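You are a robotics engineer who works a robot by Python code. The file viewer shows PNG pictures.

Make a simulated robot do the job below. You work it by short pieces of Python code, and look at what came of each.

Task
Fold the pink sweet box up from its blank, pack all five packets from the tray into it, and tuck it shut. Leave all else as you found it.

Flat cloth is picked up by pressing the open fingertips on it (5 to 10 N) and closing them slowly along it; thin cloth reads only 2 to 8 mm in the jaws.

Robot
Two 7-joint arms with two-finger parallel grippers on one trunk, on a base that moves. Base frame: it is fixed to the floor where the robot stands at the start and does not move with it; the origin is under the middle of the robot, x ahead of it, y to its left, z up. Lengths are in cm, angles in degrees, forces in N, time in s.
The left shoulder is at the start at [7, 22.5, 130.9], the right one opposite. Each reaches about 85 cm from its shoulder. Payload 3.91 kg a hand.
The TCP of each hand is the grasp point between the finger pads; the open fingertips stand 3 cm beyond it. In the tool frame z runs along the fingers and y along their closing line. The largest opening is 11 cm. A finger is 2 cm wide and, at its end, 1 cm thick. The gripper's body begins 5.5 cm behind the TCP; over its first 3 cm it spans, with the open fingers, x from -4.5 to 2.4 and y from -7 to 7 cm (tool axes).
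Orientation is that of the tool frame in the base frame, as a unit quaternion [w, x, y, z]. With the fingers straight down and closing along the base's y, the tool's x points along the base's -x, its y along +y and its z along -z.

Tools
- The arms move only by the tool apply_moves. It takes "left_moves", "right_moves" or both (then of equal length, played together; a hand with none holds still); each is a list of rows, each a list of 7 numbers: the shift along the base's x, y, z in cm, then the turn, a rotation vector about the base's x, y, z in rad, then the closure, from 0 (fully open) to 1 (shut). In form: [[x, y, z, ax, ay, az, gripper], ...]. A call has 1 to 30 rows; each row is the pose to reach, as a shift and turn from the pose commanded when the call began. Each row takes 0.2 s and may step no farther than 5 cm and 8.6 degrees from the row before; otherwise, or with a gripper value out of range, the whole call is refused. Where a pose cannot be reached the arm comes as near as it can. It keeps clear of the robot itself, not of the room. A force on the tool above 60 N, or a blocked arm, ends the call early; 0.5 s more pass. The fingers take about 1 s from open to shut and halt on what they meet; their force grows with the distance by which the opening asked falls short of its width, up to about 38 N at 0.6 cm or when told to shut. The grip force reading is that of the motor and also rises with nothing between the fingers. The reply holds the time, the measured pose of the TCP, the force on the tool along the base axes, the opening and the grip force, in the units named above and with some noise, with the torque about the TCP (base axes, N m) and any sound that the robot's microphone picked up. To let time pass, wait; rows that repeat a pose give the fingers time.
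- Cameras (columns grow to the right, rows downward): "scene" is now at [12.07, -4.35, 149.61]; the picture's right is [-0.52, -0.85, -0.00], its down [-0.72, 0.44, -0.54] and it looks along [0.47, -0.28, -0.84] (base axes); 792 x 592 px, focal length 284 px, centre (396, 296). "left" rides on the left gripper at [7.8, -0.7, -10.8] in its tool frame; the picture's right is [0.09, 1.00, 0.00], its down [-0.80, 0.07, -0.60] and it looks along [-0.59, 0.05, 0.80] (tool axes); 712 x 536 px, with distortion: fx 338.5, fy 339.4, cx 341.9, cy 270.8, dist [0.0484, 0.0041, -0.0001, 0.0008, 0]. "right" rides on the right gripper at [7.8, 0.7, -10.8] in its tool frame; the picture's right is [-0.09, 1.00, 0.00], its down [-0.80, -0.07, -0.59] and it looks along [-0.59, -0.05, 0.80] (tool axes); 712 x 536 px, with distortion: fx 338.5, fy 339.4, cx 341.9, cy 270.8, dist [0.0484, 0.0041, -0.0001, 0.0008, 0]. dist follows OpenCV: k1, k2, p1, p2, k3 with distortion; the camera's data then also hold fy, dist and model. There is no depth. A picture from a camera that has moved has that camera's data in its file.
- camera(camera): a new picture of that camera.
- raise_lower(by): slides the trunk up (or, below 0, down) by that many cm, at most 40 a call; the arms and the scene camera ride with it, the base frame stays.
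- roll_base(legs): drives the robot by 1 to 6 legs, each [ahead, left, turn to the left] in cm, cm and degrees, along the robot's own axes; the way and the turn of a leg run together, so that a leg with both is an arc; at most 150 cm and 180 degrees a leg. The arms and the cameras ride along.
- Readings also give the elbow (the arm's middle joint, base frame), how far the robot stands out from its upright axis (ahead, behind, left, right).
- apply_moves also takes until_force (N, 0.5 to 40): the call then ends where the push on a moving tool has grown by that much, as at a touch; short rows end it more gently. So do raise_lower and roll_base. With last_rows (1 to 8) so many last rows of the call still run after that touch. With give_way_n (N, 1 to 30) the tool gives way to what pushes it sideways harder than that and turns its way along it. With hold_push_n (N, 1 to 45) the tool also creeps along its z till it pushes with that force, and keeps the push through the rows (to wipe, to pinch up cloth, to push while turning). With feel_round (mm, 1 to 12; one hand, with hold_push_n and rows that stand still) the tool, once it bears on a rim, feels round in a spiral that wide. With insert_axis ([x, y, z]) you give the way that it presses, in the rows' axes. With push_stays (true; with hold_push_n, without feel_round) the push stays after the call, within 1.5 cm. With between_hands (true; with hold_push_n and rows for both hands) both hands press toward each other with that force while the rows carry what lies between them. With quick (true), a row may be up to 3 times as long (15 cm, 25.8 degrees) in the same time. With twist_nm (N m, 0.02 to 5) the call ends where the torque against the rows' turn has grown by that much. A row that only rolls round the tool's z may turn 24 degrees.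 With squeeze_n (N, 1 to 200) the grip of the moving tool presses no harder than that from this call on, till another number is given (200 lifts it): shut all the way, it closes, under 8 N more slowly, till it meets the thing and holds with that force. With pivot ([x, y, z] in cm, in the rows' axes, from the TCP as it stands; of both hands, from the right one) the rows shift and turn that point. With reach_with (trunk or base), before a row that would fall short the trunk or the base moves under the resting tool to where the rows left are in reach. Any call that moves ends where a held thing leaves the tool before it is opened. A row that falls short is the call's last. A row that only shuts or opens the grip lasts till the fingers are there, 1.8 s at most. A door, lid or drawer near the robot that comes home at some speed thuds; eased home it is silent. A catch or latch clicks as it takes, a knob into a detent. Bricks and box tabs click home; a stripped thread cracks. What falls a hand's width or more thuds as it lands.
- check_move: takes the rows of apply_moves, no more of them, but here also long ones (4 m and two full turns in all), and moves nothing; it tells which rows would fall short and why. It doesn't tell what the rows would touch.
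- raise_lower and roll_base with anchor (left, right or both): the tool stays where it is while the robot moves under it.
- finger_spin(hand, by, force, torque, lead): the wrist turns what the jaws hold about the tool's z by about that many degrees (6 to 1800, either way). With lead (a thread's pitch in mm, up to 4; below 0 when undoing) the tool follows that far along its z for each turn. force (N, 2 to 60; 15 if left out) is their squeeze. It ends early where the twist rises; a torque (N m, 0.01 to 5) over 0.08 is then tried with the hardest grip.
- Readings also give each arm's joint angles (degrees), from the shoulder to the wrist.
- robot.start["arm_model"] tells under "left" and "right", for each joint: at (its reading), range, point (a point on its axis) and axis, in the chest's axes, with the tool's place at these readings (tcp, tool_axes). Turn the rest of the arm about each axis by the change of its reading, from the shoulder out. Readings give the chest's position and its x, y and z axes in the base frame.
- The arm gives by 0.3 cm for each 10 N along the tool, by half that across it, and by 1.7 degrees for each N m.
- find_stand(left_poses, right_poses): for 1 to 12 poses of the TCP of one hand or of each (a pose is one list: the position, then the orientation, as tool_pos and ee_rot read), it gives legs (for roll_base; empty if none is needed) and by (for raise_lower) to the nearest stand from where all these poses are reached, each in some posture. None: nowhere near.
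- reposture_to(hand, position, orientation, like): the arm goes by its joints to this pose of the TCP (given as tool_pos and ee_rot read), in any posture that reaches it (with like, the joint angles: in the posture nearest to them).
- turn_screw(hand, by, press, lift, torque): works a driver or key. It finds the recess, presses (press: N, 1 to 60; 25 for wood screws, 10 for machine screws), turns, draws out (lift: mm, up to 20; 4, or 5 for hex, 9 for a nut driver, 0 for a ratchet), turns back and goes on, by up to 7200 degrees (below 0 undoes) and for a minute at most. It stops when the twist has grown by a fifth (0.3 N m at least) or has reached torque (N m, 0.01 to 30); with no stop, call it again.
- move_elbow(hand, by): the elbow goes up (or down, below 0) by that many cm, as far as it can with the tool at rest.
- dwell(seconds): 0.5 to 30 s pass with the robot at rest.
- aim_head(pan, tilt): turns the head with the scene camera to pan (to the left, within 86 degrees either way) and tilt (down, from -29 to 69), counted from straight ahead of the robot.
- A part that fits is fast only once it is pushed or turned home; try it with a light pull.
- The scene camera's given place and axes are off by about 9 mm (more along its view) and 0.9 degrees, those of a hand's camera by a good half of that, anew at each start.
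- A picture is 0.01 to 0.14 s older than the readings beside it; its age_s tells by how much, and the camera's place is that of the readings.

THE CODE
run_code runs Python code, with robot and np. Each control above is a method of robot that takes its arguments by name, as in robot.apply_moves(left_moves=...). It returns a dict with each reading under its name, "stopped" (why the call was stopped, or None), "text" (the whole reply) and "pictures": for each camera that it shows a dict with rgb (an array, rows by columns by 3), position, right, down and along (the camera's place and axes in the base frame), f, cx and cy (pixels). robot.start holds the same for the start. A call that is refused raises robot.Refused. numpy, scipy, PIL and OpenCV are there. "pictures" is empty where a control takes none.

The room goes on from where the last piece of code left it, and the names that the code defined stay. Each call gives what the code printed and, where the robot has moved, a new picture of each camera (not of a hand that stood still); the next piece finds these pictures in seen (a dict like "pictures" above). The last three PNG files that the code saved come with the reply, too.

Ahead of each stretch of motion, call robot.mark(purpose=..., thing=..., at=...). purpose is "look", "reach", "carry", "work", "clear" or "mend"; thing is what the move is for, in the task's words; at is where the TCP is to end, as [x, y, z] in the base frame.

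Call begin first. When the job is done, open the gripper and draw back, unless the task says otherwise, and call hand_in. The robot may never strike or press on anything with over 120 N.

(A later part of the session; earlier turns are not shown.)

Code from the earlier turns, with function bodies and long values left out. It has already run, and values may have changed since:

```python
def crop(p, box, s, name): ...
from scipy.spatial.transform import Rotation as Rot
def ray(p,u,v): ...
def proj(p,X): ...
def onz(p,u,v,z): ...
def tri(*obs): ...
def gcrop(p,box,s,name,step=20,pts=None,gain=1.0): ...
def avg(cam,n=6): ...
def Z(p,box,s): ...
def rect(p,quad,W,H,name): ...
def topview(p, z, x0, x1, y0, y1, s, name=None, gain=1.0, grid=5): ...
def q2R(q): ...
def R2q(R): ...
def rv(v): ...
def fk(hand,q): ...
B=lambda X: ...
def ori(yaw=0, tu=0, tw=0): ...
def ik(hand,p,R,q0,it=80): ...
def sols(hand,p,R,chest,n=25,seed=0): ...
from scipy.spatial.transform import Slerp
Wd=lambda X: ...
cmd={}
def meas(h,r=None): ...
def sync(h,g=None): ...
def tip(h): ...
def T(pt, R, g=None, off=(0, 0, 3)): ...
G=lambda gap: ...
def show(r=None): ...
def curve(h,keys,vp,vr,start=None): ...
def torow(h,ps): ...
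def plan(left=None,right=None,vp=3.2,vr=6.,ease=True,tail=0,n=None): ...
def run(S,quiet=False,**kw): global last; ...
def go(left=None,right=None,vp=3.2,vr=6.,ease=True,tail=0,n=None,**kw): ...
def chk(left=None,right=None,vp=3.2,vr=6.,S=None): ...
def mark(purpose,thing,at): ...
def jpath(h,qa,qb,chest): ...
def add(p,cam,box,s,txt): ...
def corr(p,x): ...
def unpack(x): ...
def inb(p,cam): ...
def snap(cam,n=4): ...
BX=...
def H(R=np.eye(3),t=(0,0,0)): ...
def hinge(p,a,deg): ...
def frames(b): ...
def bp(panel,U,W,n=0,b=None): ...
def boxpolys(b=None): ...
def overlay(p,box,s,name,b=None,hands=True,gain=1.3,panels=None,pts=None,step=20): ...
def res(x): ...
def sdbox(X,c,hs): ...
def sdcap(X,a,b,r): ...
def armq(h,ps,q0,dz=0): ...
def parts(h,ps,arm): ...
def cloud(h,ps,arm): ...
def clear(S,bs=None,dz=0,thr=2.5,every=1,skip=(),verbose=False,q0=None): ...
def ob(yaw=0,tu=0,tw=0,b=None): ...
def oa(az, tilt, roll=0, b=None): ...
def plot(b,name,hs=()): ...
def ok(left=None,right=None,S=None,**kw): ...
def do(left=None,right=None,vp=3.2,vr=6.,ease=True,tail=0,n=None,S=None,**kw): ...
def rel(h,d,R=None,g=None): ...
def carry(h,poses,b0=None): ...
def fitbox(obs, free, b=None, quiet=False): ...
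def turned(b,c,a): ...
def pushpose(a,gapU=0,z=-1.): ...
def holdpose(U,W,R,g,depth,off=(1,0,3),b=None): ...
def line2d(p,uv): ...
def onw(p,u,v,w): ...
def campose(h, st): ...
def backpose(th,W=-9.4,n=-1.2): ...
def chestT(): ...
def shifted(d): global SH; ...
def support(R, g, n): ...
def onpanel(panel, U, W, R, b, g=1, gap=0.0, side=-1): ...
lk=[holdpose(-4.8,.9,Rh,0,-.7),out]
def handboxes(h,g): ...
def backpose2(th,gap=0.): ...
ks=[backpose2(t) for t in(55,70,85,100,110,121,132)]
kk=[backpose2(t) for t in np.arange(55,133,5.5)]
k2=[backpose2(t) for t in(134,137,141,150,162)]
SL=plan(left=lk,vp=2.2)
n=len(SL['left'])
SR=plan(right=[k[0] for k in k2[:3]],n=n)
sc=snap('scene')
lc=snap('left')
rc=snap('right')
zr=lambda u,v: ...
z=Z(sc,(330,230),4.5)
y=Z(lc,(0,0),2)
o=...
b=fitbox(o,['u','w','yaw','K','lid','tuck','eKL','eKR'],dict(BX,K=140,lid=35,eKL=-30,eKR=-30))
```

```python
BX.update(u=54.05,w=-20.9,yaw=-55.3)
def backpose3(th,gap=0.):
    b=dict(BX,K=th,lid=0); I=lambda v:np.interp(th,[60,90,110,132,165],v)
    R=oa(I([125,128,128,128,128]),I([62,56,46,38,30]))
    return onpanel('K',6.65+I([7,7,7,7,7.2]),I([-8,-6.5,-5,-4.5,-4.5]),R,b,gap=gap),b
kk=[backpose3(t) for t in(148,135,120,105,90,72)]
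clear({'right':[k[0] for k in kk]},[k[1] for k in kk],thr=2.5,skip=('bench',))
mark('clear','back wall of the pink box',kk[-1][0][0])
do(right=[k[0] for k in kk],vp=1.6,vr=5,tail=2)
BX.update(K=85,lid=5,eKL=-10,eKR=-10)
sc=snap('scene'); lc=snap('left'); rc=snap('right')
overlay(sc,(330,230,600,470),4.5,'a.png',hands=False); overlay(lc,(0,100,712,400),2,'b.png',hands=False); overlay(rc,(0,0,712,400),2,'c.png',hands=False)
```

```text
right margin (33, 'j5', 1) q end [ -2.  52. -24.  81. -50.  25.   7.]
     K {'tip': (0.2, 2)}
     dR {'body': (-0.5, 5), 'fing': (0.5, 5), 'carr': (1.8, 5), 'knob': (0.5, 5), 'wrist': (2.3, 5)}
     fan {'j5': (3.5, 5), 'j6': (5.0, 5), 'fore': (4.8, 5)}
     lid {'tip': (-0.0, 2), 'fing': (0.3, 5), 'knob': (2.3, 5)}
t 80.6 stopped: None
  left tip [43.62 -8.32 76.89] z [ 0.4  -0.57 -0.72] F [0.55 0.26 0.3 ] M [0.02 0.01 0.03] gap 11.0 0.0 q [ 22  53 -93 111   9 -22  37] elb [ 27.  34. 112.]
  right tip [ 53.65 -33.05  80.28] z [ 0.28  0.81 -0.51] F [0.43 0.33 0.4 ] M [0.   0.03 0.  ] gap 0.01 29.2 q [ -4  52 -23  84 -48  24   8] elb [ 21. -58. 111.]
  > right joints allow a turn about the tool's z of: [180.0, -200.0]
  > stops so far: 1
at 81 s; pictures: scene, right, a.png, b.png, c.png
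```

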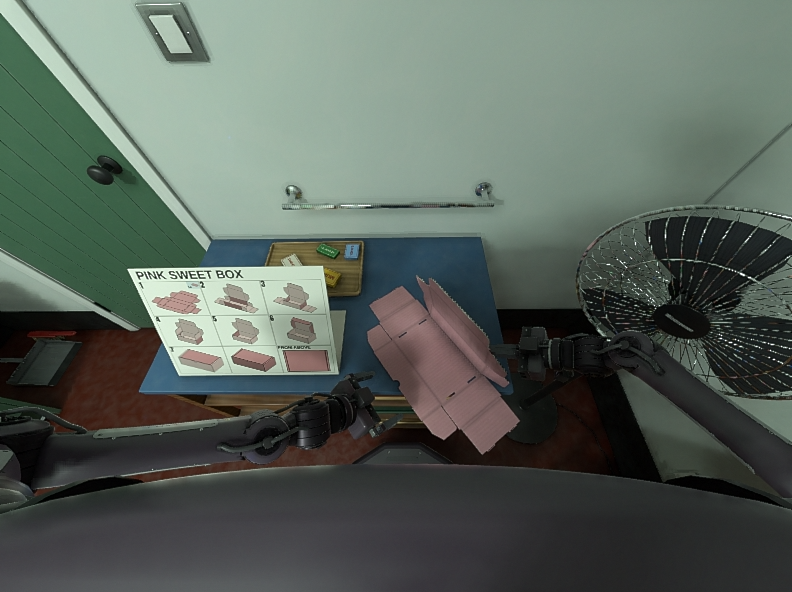

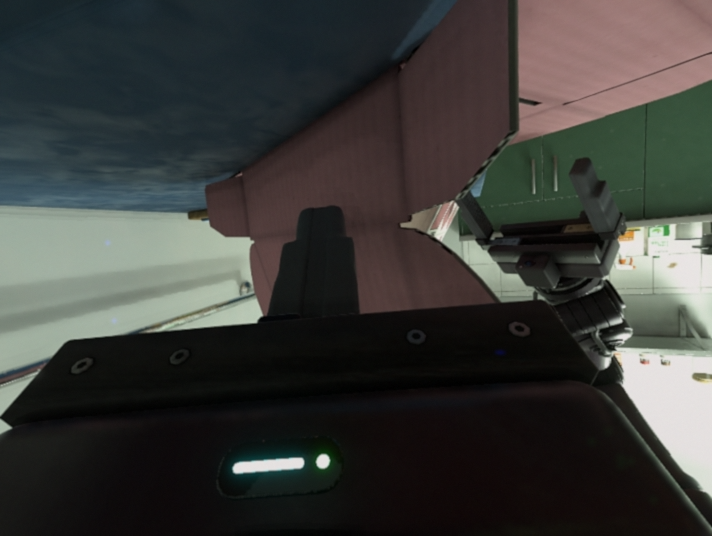

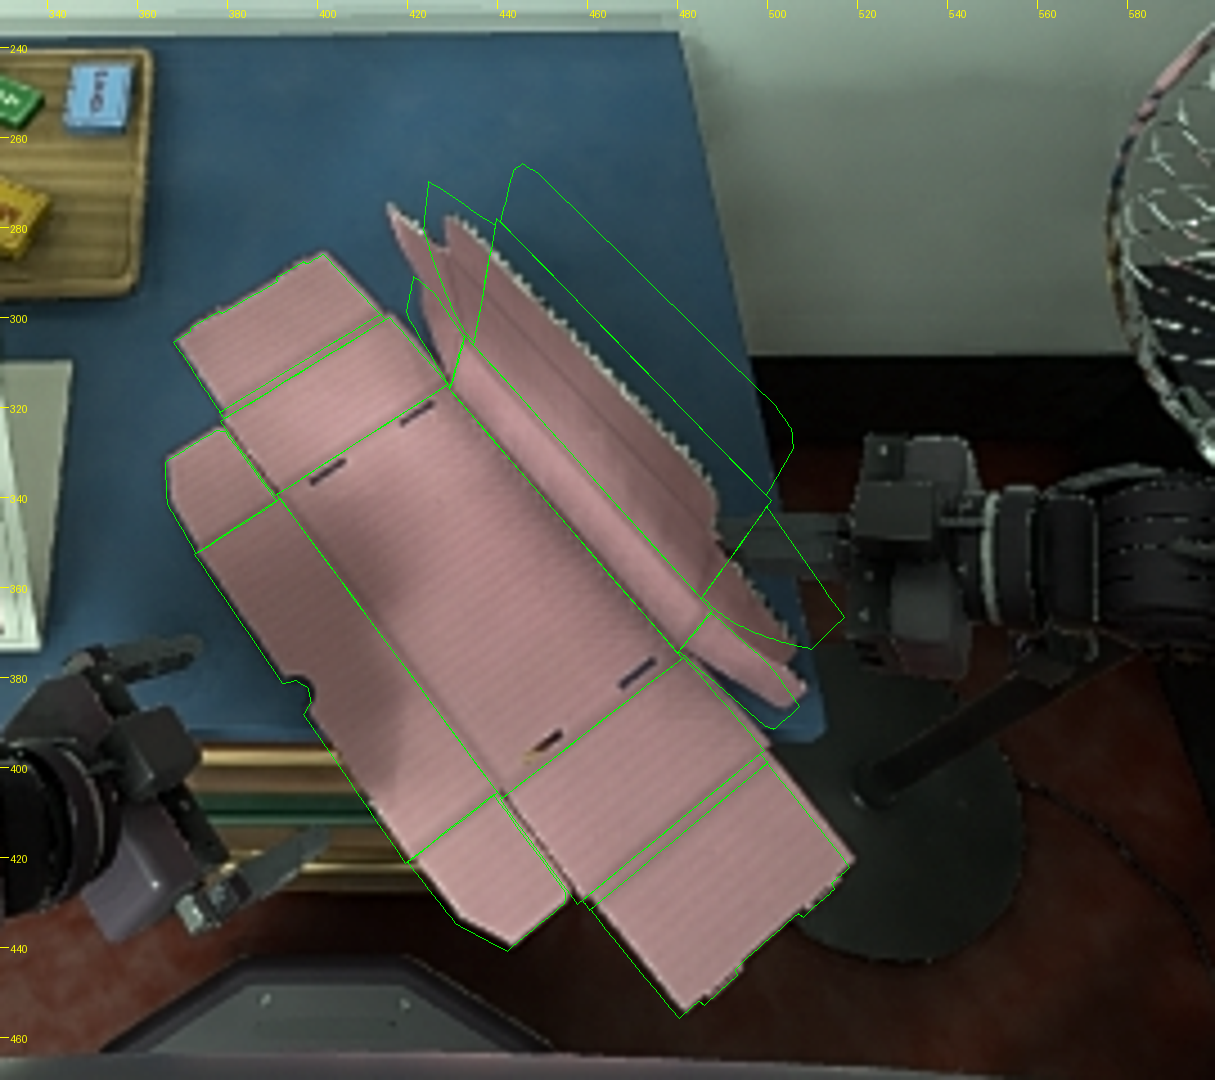

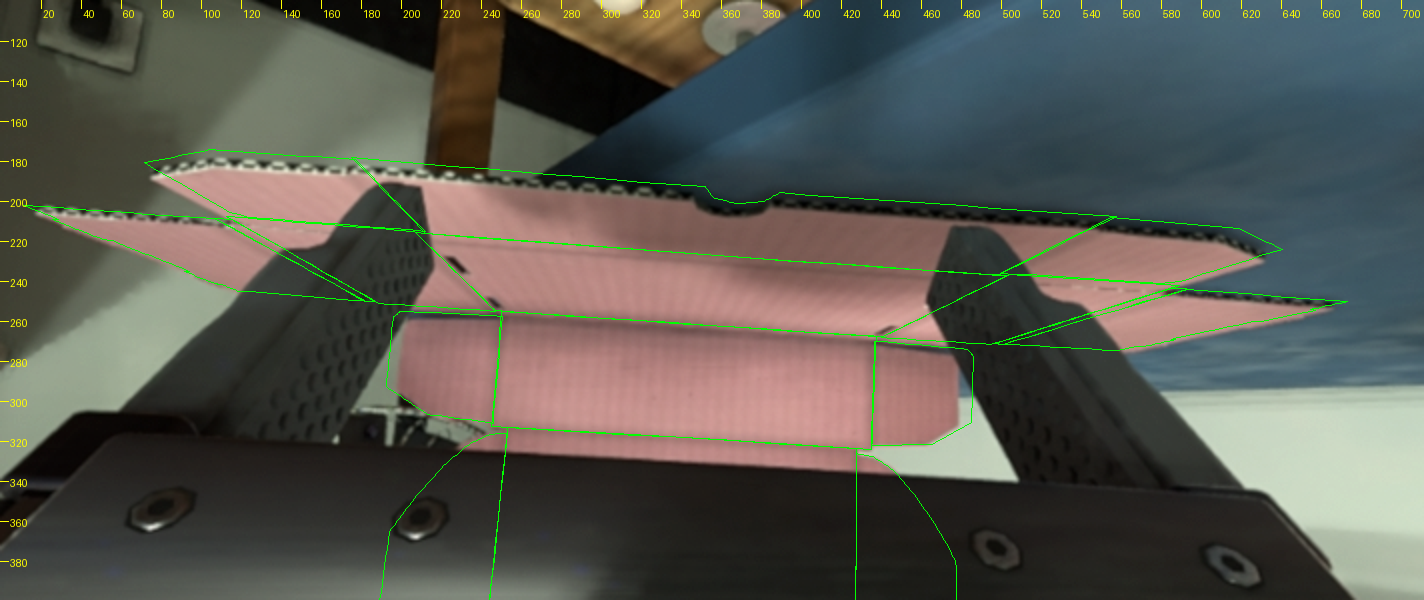

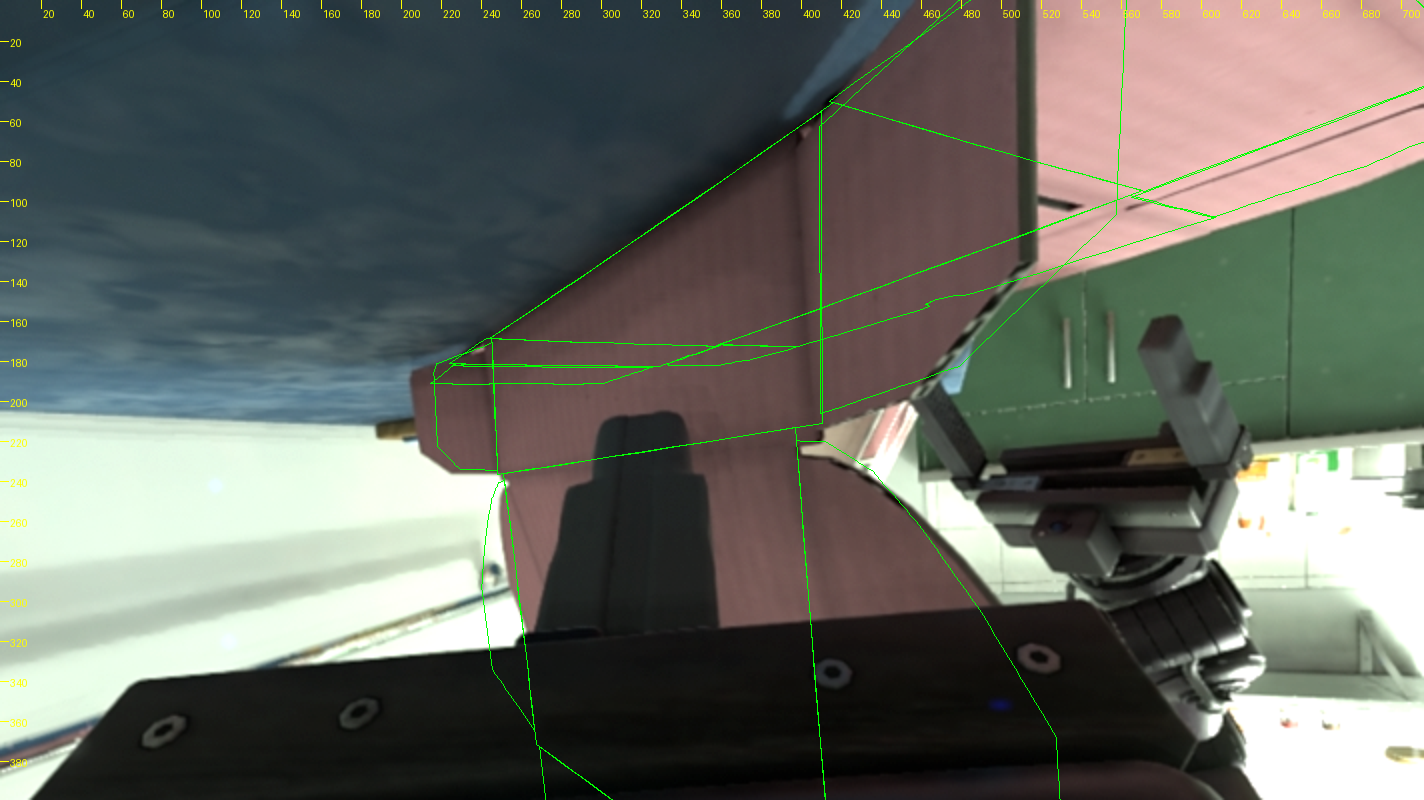

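```python
z=Z(sc,(330,230),4.5); y=Z(lc,(0,100),2); r=Z(rc,(0,0),2)
o=[(*z(433,403),'base',4.85,10.2),(*z(400,425),'base',2.15,10.2),(*z(345,462),'base',-2.15,10.2),(*z(310,484),'base',-4.85,10.2),(*z(655,660),'base',4.85,-10.2),(*z(620,687),'base',2.15,-10.2),(*z(561,733),'base',-2.15,-10.2),
(*z(174,342),'iL',-6.1,24),(*z(324,252),'iL',6.1,24),(*z(855,859),'iR',6.1,-24),(*z(682,1012),'iR',-6.1,-24),(*z(388,204),'dL',23.35,15.2),(*z(447,218),'tuck',31.5,8.7),(*z(807,687),'eKR',11.18,-16.8),
(*y(152,178),'eFR',-11.18,-16.8),(*y(1264,261),'eFL',-11.18,16.8),(*y(36,213),'iR',-6.1,-24),(*y(1334,308),'iL',-6.1,24),(*y(958,424),'eKL',11.18,16.8),(*y(398,384),'eKR',11.18,-16.8),
(*r(822,430),'K',13,-10.55),(*r(499,474),'K',13,10.55),(*r(1028,262),'eKR',11.18,-16.8),(*r(420,452),'eKL',11.18,16.8),(*r(800,449),'lid',13.2,-9.7)]
b=fitbox(o,['u','w','yaw','K','lid','eKL','eKR'],dict(BX,K=86,lid=17,eKL=-22,eKR=-22))
BX.update(b); overlay(sc,(330,230,600,470),4.5,'a.png',hands=False); overlay(rc,(0,0,712,400),2,'c.png',hands=False)
```

```text
{'u': 54.34, 'w': -21.31, 'yaw': -55.14, 'K': 89.94, 'lid': 14.13, 'eKL': -19.51, 'eKR': -21.91} res [  0.8   0.1   0.7   0.    0.8  -0.3   0.8  -0.1   0.5   0.1   0.5   0.2   0.7  -0.1   1.2  -0.8   0.9  -0.2   0.6   0.3   1.3  -0.1   0.4   0.6  -0.3  -0.5
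   1.4  -0.3   2.6  -2.4   1.7  -2.7   0.9   0.1   0.4  -1.    0.9   0.6   1.6   3.7   1.5  -2.9   0.8   0.5   0.2 -19.2  -0.6  -1.5  -0.1  -6.4]
at 81 s; pictures: a.png, c.png
```

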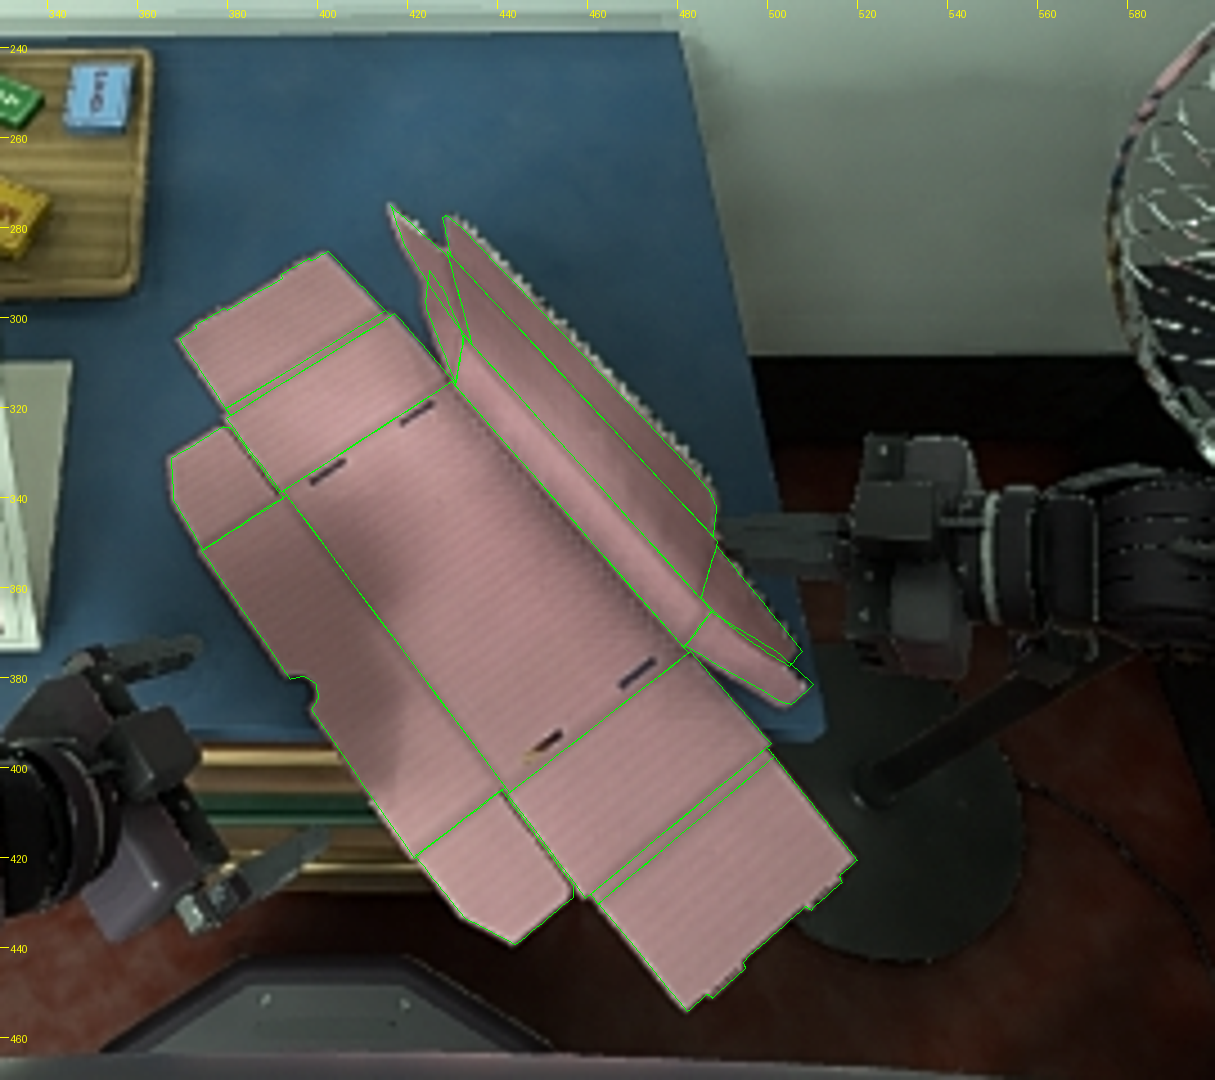

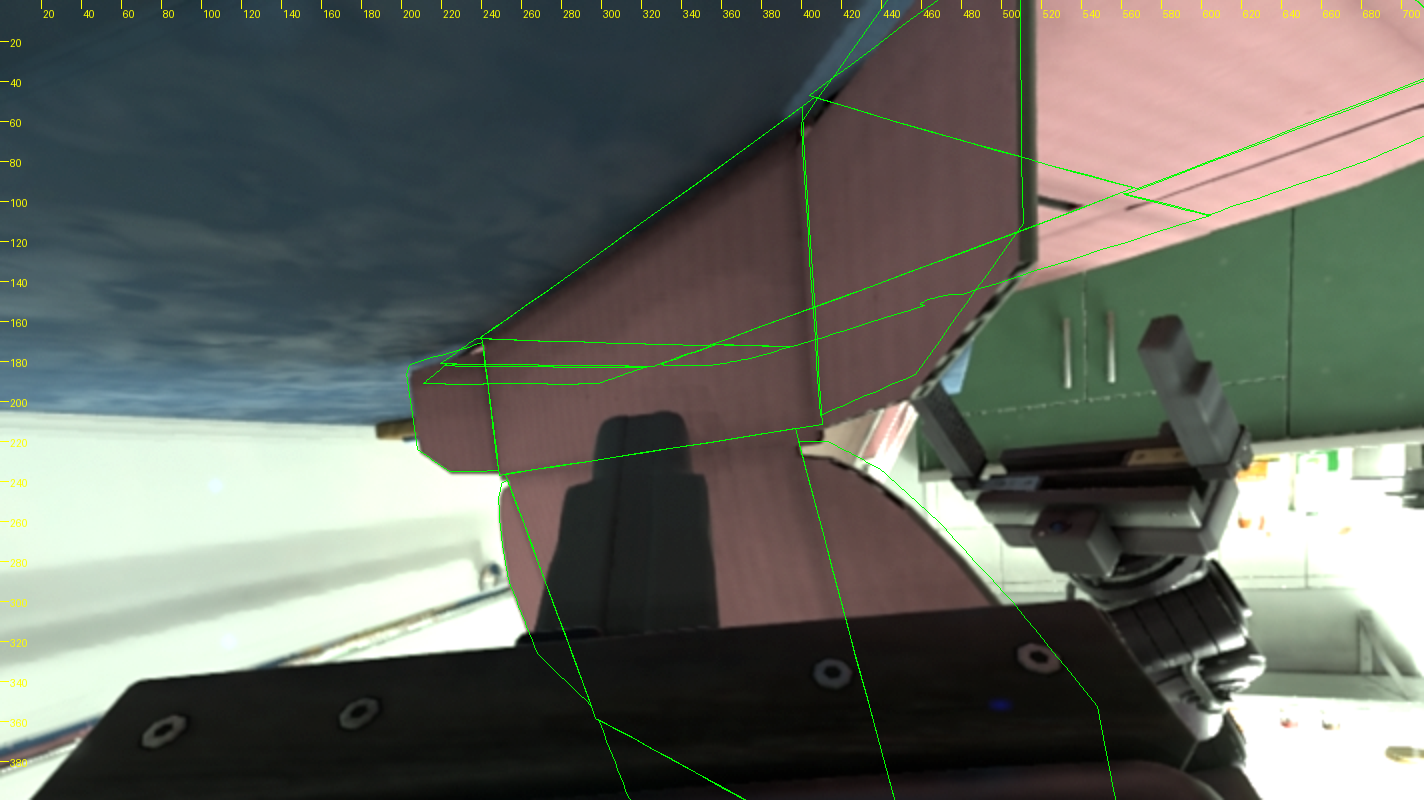

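```python
def frames(b):
    n=.1
    M={'base':H(rv([0,0,np.radians(b['yaw'])]),(b['u'],b['w'],b['z']))}
    M['F']=M['base']@hinge((-6.6,0,n),(0,1,0),b['F']); M['K']=M['base']@hinge((6.6,0,n),(0,-1,0),b['K'])
    M['lid']=M['K']@hinge((13.0,0,n),(0,-1,0),b['lid']); M['tuck']=M['lid']@hinge((26.0,0,n),(0,-1,0),b['tuck'])
    for m,s in(('L',1),('R',-1)):
        M['eF'+m]=M['F']@hinge((0,10.45*s,n),(s,0,0),b['eF'+m]); M['eK'+m]=M['K']@hinge((0,10.45*s,n),(s,0,0),b['eK'+m])
        M['o'+m]=M['base']@hinge((0,10.85*s,n),(s,0,0),b['o'+m]); M['s'+m]=M['o'+m]@hinge((0,17.25*s,n),(s,0,0),b['s'+m]); M['i'+m]=M['s'+m]@hinge((0,17.8*s,n),(s,0,0),b['i'+m])
        M['d'+m]=M['lid']@hinge((0,9.7*s,n),(s,0,0),b['d'+m])
    return M
BX['z']=74.28
BX.update(fitbox(o,['u','w','yaw','K','lid','eKL','eKR']))
def RT(a,b_,f): return Slerp([0,1],Rot.from_matrix([a,b_]))(f).as_matrix()
def fork(lid,chi,W,s=4.4):
    b=dict(BX,lid=lid); psi=b['K']-90+lid+chi
    R=oa(90,90)@rv([0,0,np.radians(90-psi)])
    return T(bp('lid',13+s,W,0,b),R,G(4.5)),b
f0,_=fork(14,56,-17.5); print('y axis',(np.linalg.inv(frames(BX)['base'])[:3,:3]@f0[1]).round(2))
Rh=oa(0,22); hold=holdpose(1.5,2.5,Rh,0,.55)
lk=[T(bp('base',-6,1.5,3),RT(cmd['left'][1],Rh,.6),0),holdpose(1.5,2.5,Rh,0,-.6),hold]
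rk=[T(bp('base',10.2,-13.5,8.8),RT(cmd['right'][1],f0[1],.35),1),T(bp('base',7.8,-18,10.3),RT(cmd['right'][1],f0[1],.8),G(3.5)),f0]
S=plan(left=lk,right=rk,vp=2.4); q=clear(S,skip=('bench','base')); print(ok(S=S))
kk=[fork(14,56,w) for w in(-15,-12,-8.8)]+[fork(14,c,-8.8) for c in(45,35,26)]+[fork(l,26,-8.8) for l in(5,-5,-14,-23)]
clear({'right':[k[0] for k in kk],'left':[hold]*len(kk)},[k[1] for k in kk],q0=q,skip=('bench','base'))
print(ok(right=rk+[k[0] for k in kk]))
```

```text
{'u': 54.3, 'w': -21.31, 'yaw': -55.14, 'K': 89.7, 'lid': 14.89, 'eKL': -19.1, 'eKR': -21.42} res [  0.8   0.1   0.7   0.    0.8  -0.3   0.8  -0.1   0.6   0.2   0.5   0.3   0.8   0.    1.2  -0.8   0.9  -0.3   0.7   0.4   1.4   0.    0.4   0.2  -0.6  -0.7
   1.7  -0.5   1.7  -1.6   1.7  -1.9   0.1   0.8   0.4  -0.3   0.5   2.3   1.4   5.5   1.3   2.    0.6   2.7   0.2 -10.5  -0.3   0.4  -0.2  -1.2]
y axis [[-0.35 -0.94 -0.  ]
 [-0.    0.    1.  ]
 [-0.94  0.35 -0.  ]]
left margin (33, 'j2', 10) q end [ 40.  10. -79.  69. -41. -38.  62.]
     lid {'knob': (2.2, 9)}
right margin (18, 'j1', 10) q end [-48.  26.   7.  93. -29.  51.  21.]
     fan {'j6': (5.1, 0), 'j5': (4.0, 0), 'fore': (5.3, 0)}
True
right margin (21, 'j1', 0) q end [-32.  15.  13.  87. -47.  36.  79.]
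     K {'fing': (1.0, 9)}
     dR {'carr': (1.1, 4), 'body': (2.1, 2), 'knob': (2.1, 2), 'tip': (0.1, 5), 'fing': (0.1, 9)}
     eKR {'body': (1.0, 9), 'carr': (1.6, 9), 'fing': (0.7, 9)}
     iR {'cam': (0.8, 2)}
     lid {'tip': (0.1, 5), 'fing': (0.8, 5)}
left margin (33, 'j2', 9) q end [ 40.  10. -79.  69. -41. -38.  62.]
     lid {'knob': (2.5, 5)}
True
at 81 s; pictures: scene
```

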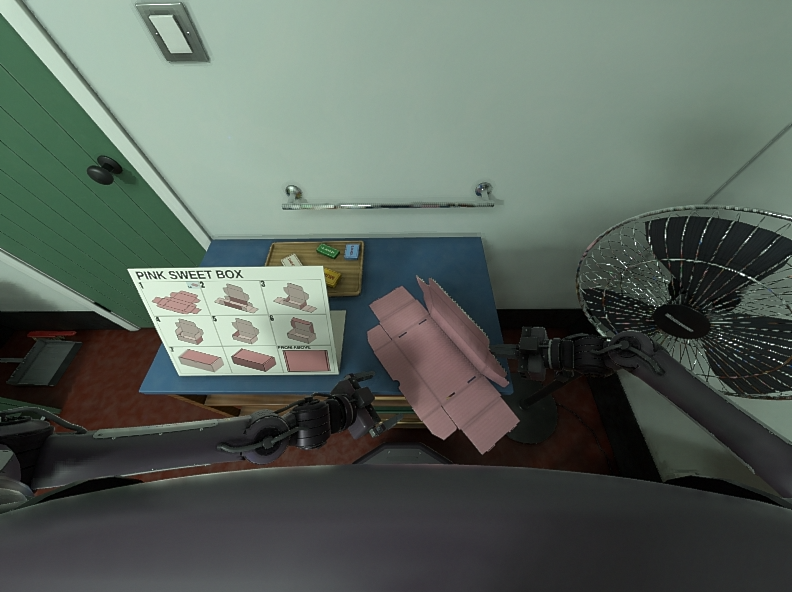

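```python
def fork(lid,chi,W,s=5.0):
    b=dict(BX,lid=lid); psi=b['K']-90+lid+chi
    R=oa(90,90)@rv([0,0,np.radians(90-psi)])
    return T(bp('lid',13+s,W,0,b),R,G(4.5)),b
f0,_=fork(14.8,52,-17.5)
rk=[T(bp('base',10.2,-13.5,9),RT(cmd['right'][1],f0[1],.35),1),T(bp('base',7.6,-18,10.8),RT(cmd['right'][1],f0[1],.8),G(4.5)),f0]
S=plan(left=lk,right=rk,vp=2.2)
mark('mend','lid of the pink box, which leans over the side walls',fork(14.8,52,-9.1)[0][0])
do(S=S)
rc=snap('right'); overlay(rc,(0,0,712,400),2,'c.png',hands=False)
```

```text
t 83.6 stopped: None
  left tip [ 57.74 -21.82  74.6 ] z [ 0.22 -0.31 -0.93] F [-1.64  3.28 12.6 ] M [0.08 0.01 0.04] gap 10.97 0.1 q [ 40  10 -77  71 -41 -38  62] elb [ 39.  14. 108.]
  right tip [ 42.92 -35.64  85.63] z [ 0.82  0.57 -0.  ] F [ 0.05 -0.19  0.4 ] M [ 0.02 -0.03  0.01] gap 4.42 0.0 q [-49  25   8  94 -30  50  23] elb [  1. -48. 112.]
  > left joints allow a turn about the tool's z of: [290.0, -160.0]
  > right joints allow a turn about the tool's z of: [170.0, -240.0]
  > stops so far: 1
at 84 s; pictures: scene, right, left, c.png
```

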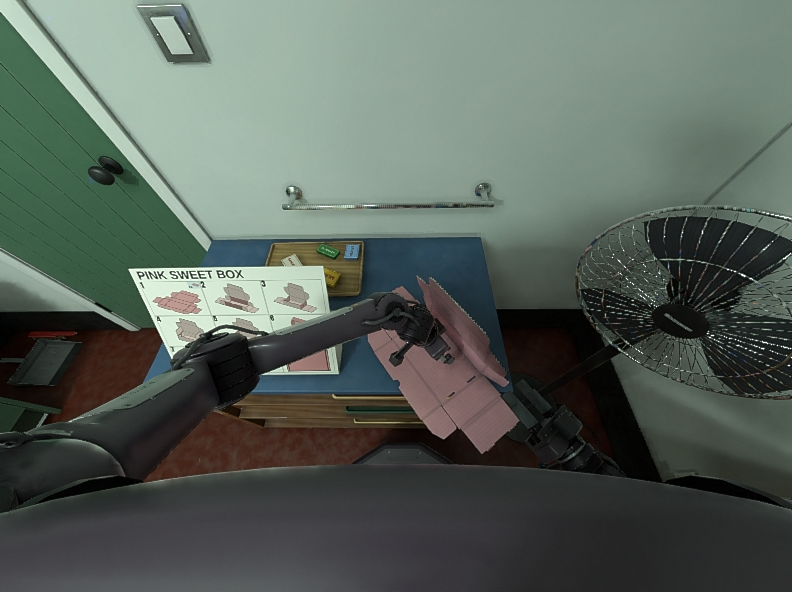

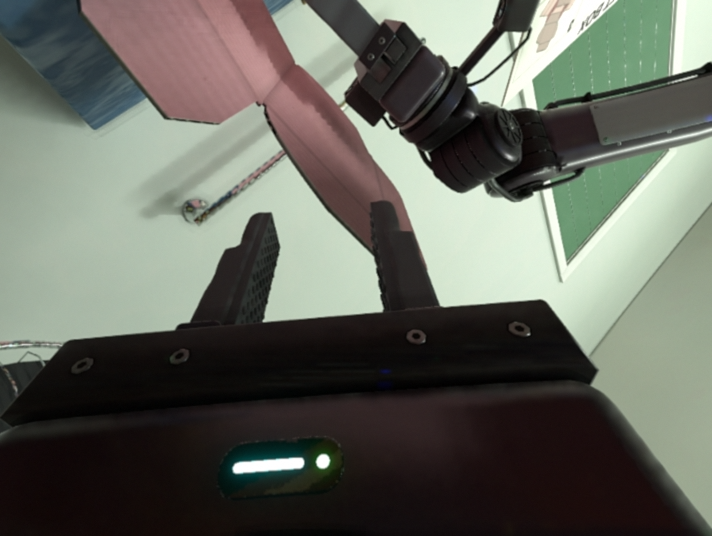

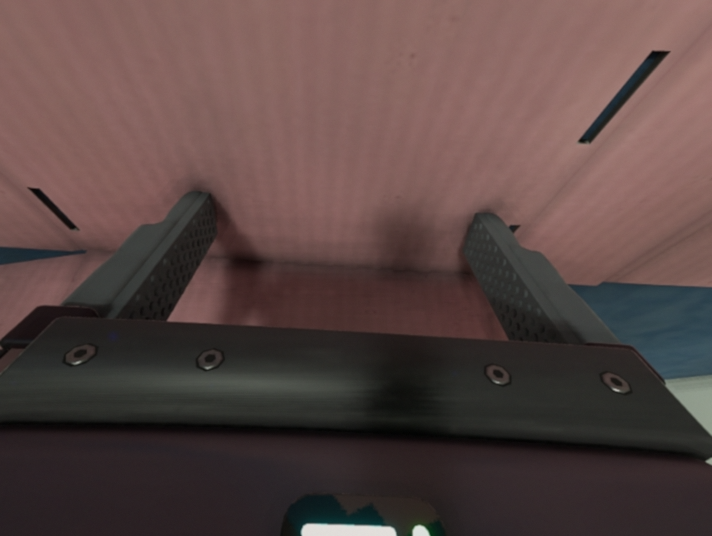

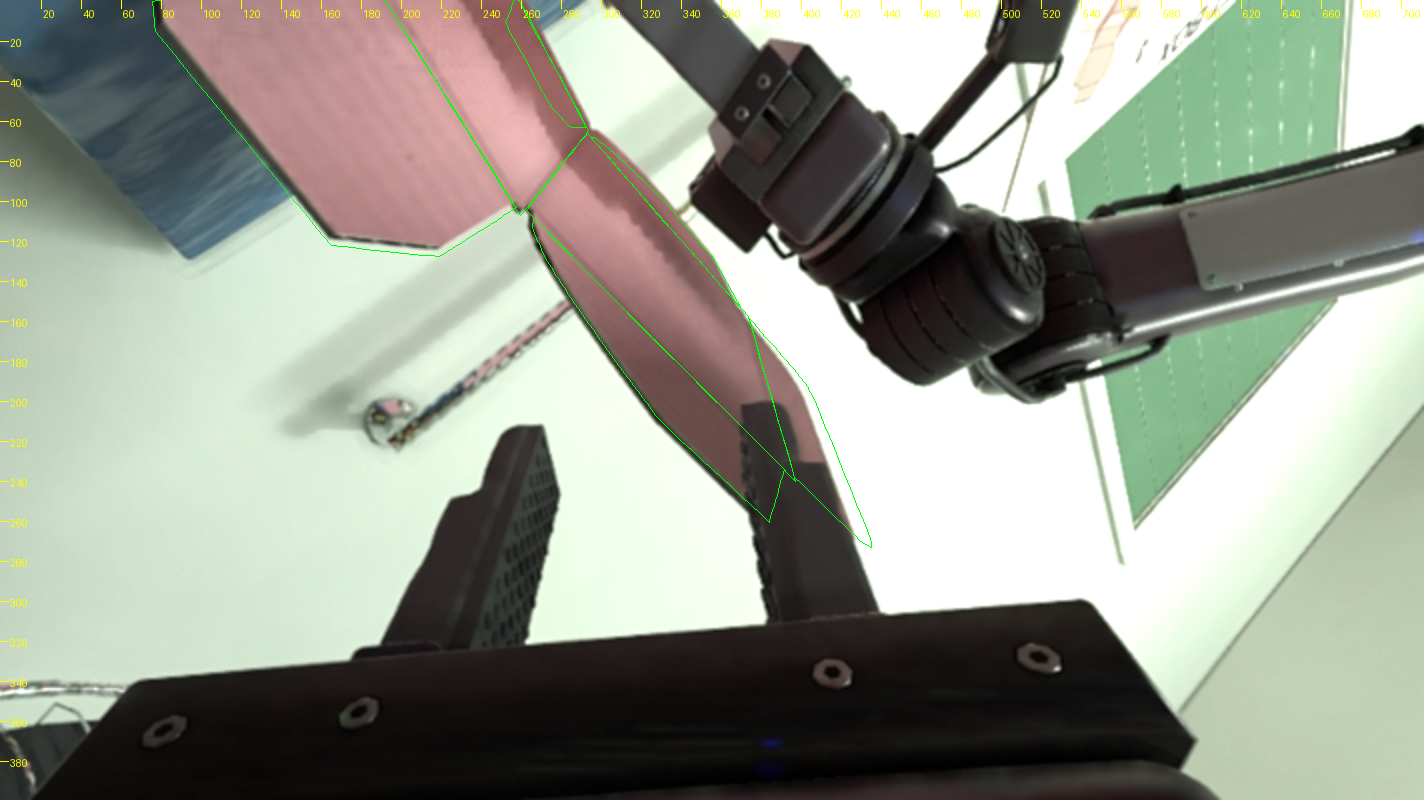

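```python
kk=[fork(14.8,52,w) for w in(-12.5,-9.2)]+[fork(14.8,c,-9.1) for c in(40,27)]+[fork(l,26,-9.1) for l in(5,-5,-15,-25)]
mark('mend','lid of the pink box, bending it back',kk[-1][0][0])
do(right=[k[0] for k in kk],vp=2.,vr=5.5,tail=2)
rc1=snap('right',2); overlay(rc1,(0,0,712,400),2,'b.png',b=kk[-1][1],hands=False)
do(right=[fork(-19,40,-9.1)[0],fork(-13,58,-9.3)[0]],vp=2.,vr=5.5,tail=1)
BX['lid']=-13
rc=snap('right'); overlay(rc,(0,0,712,400),2,'c.png',hands=False)
sc=snap('scene'); overlay(sc,(330,230,600,470),4.5,'a.png',hands=False)
```

```text
t 88.0 stopped: None
  left tip [ 57.73 -21.82  74.6 ] z [ 0.22 -0.3  -0.93] F [-2.41  3.07 10.6 ] M [ 0.12  0.06 -0.09] gap 10.98 0.1 q [ 40  11 -77  71 -41 -38  62] elb [ 40.  14. 108.]
  right tip [ 51.98 -33.73  85.33] z [0.82 0.57 0.  ] F [ 1.44 -4.06 -1.2 ] M [-0.35 -0.32 -0.17] gap 4.51 2.5 q [-32  15  14  88 -47  36  81] elb [  6. -43. 105.]
  > right joints allow a turn about the tool's z of: [110.0, -310.0]
  > stops so far: 1
t 90.5 stopped: None
  left tip [ 57.72 -21.82  74.6 ] z [ 0.21 -0.31 -0.93] F [-1.82  2.82 10.6 ] M [ 0.06  0.07 -0.07] gap 10.98 0.0 q [ 40  10 -78  71 -41 -38  62] elb [ 39.  14. 108.]
  right tip [ 51.1  -32.82  85.6 ] z [0.82 0.57 0.  ] F [ 0.85 -0.08  0.9 ] M [-0.02 -0.01  0.  ] gap 4.38 0.1 q [-36  20   7  92 -35  39  44] elb [  5. -45. 107.]
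  > right joints allow a turn about the tool's z of: [150.0, -260.0]
  > stops so far: 1
at 91 s; pictures: scene, right, b.png, c.png, a.png
```

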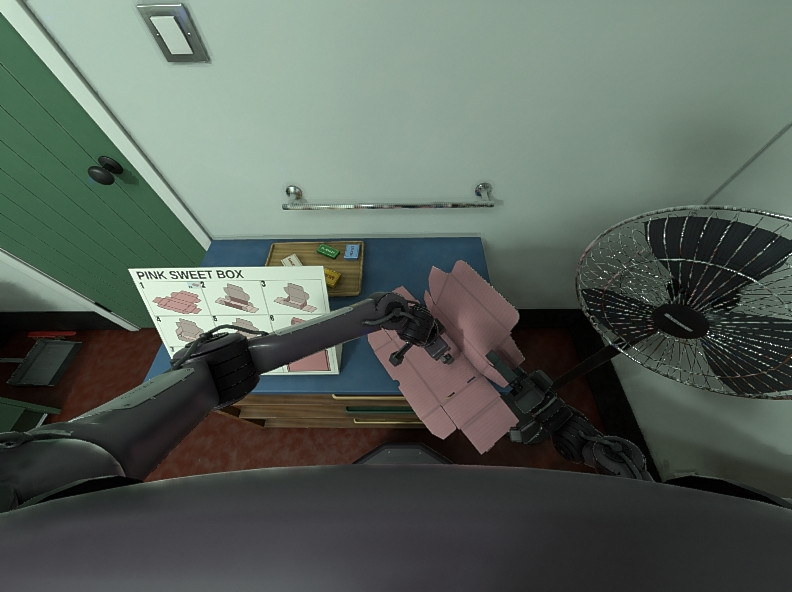

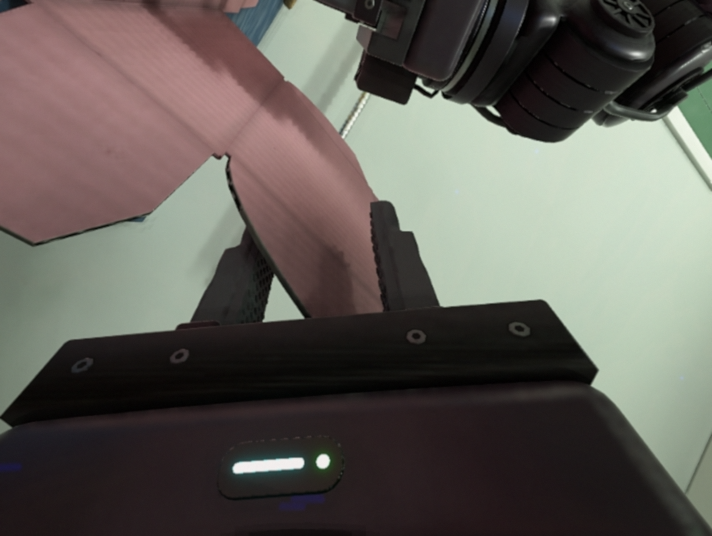

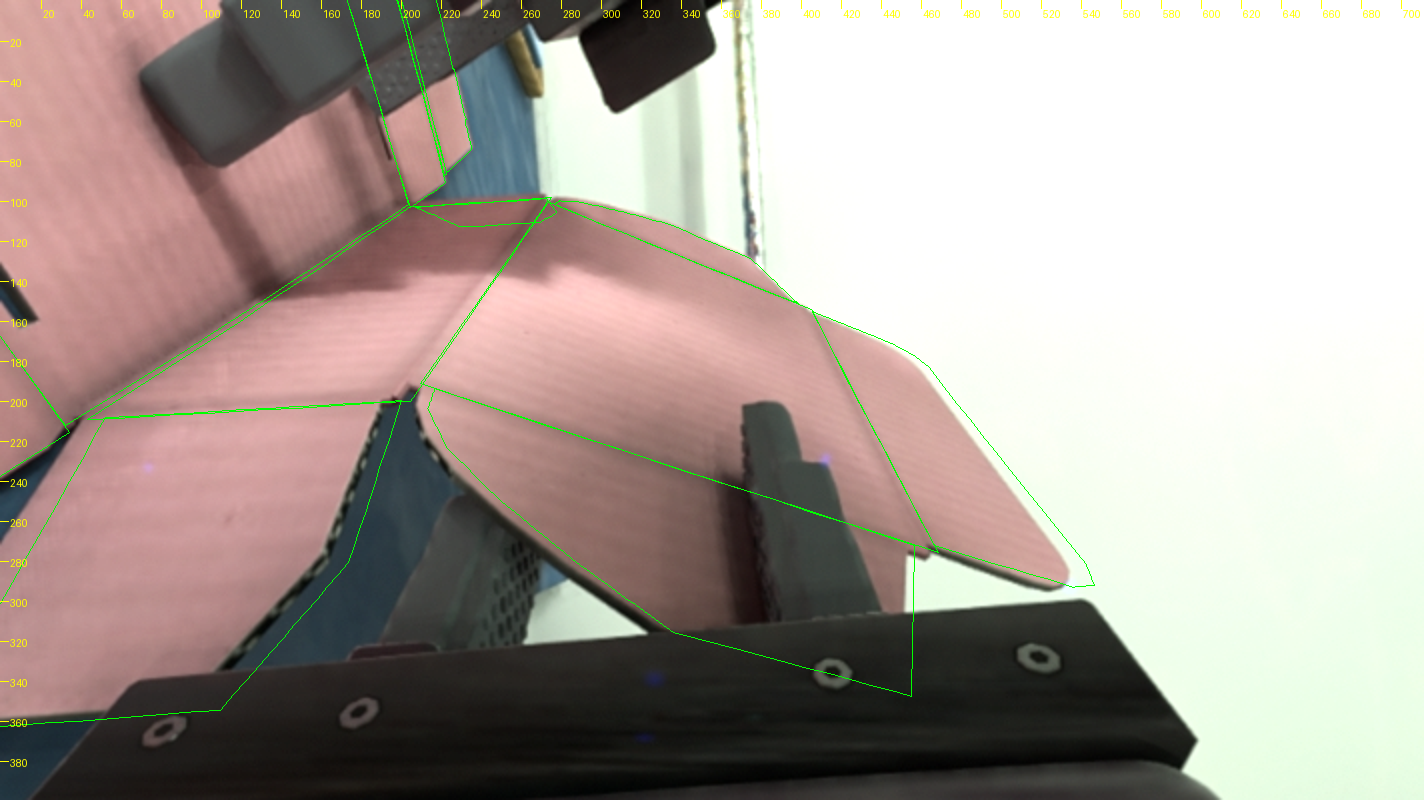

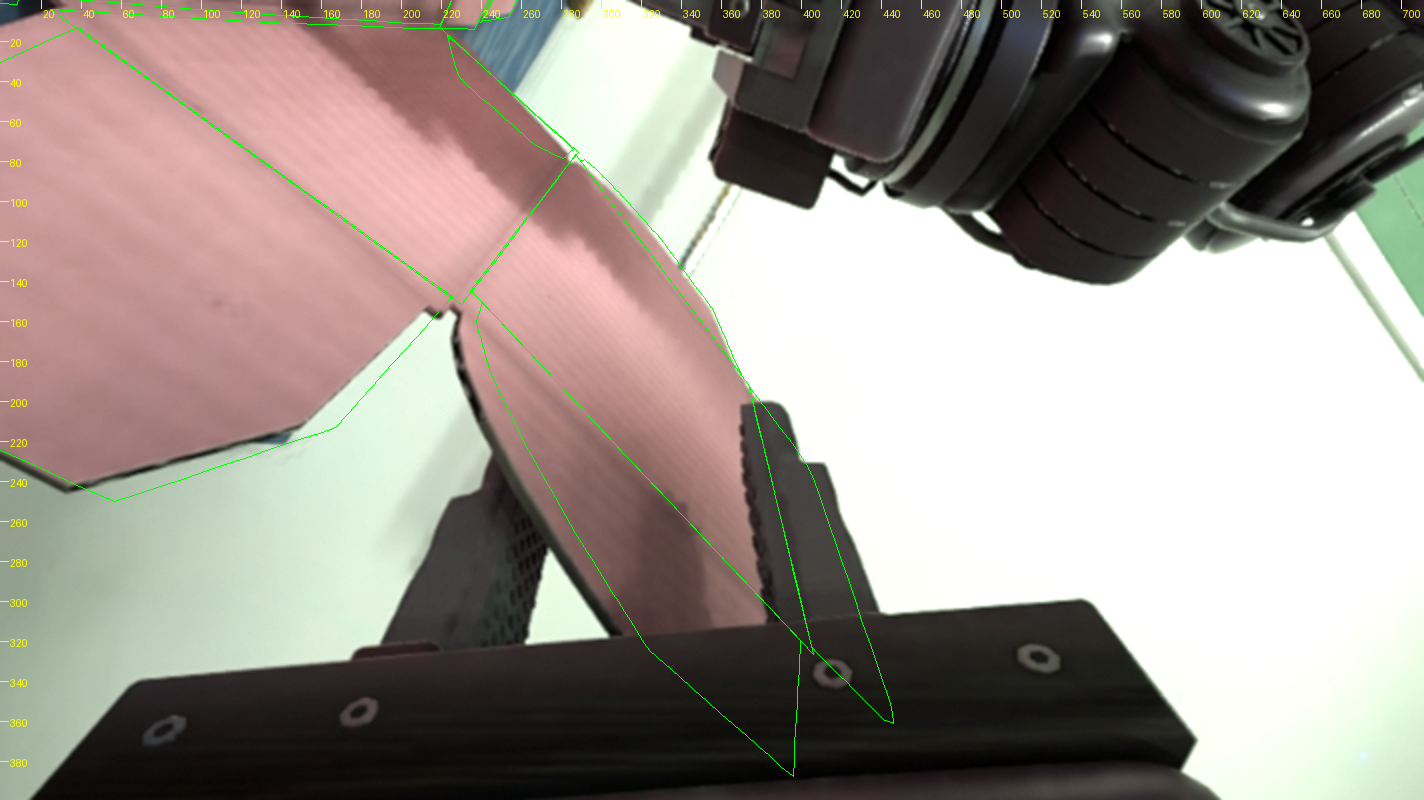

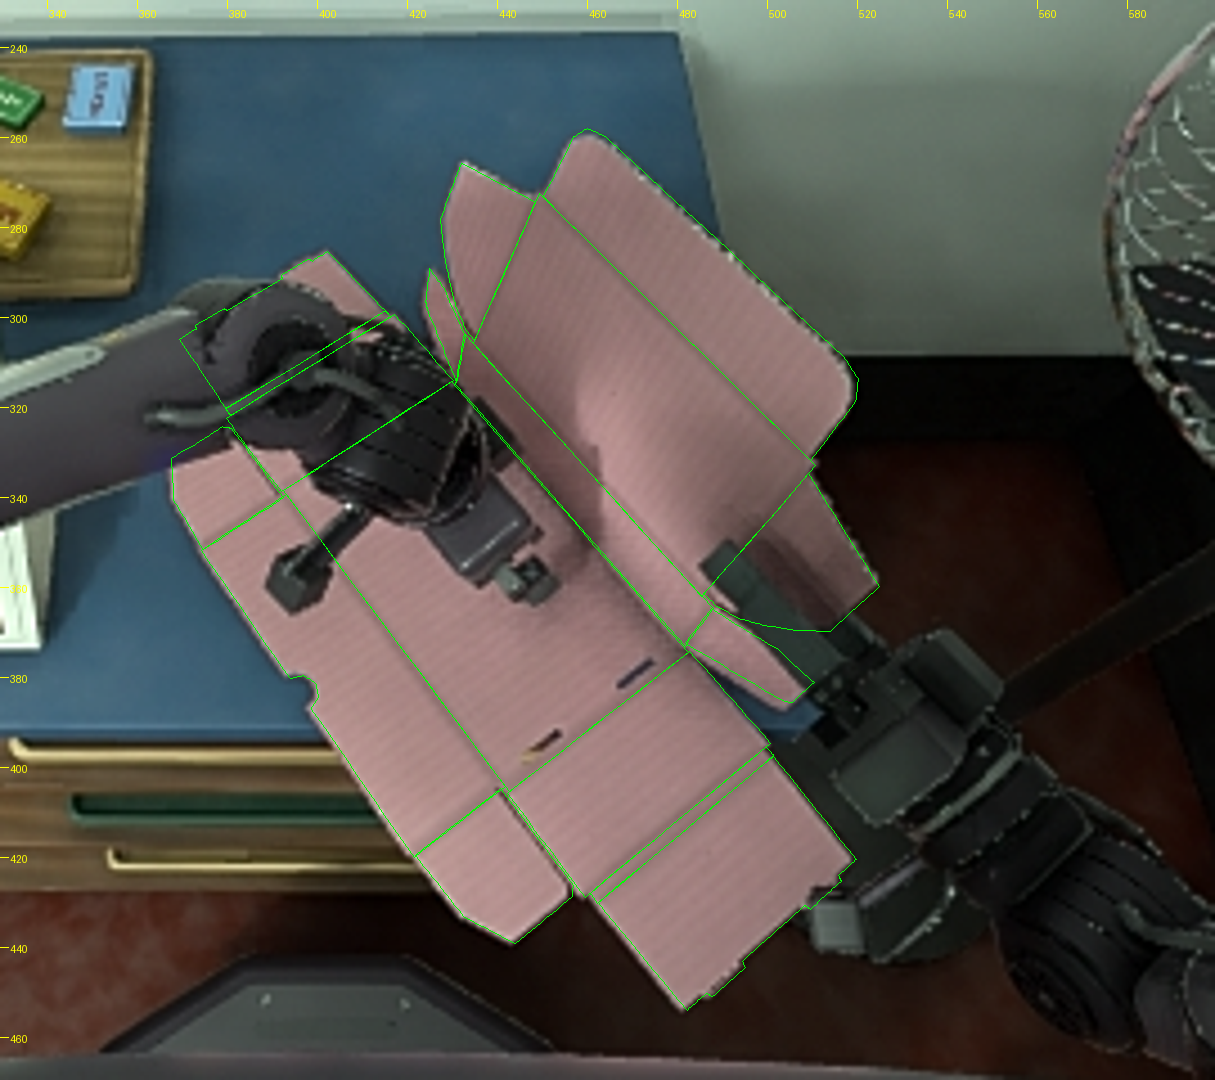

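```python
BX.update(K=88.5,lid=-11.5)
def earpose(name,al,az=90,tilt=50,d=4.7,h=2.3,gap=0.,b0=None):
    b=dict(b0 or BX); b[name]=al; su=1 if name[1]=='K' else -1; sw=1 if name[2]=='L' else -1
    return onpanel(name,su*(6.6+h),sw*(10.45+d),oa(az,tilt),b,gap=gap),b
def kEar(al,gap=0.): return earpose('eKR',al,az=np.interp(al,[-22,20,90,152],[108,95,85,80]),gap=gap)
e0=kEar(-21,1.3)[0]
ret=fork(-13,58,-16.8)[0]
rk=[ret,T(bp('base',10.5,-18.5,7),RT(ret[1],e0[1],.6),.9),e0]
S=plan(right=rk,vp=2.4); q=clear(S,skip=('bench',)); print(ok(S=S))
kk=[kEar(a) for a in np.linspace(-21,152,14)]
clear({'right':[k[0] for k in kk]},[k[1] for k in kk],q0=q,skip=('bench',))
clear({'left':[cmd['left']]*len(kk)},[k[1] for k in kk],skip=('bench','base'))
print(ok(right=rk+[k[0] for k in kk]))
```

```text
right margin (21, 'j1', 4) q end [-29.  50.  -7.  94. -34.  11.  15.]
     eKR {'tip': (0.6, 14), 'fing': (0.6, 15)}
True
right margin (20, 'j1', 5) q end [-36.  24. -12. 107.  -8. -15.  11.]
     dR {'body': (-0.8, 13)}
     eKR {'tip': (0.1, 5), 'fing': (-0.4, 0)}
     other {'tip': (1.7, 13), 'fing': (3.0, 13)}
left margin (32, 'j2', 0) q end [ 40.   9. -78.  69. -41. -38.  61.]
     eKR {'fing': (1.0, 13)}
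True
at 91 s; pictures: scene
```

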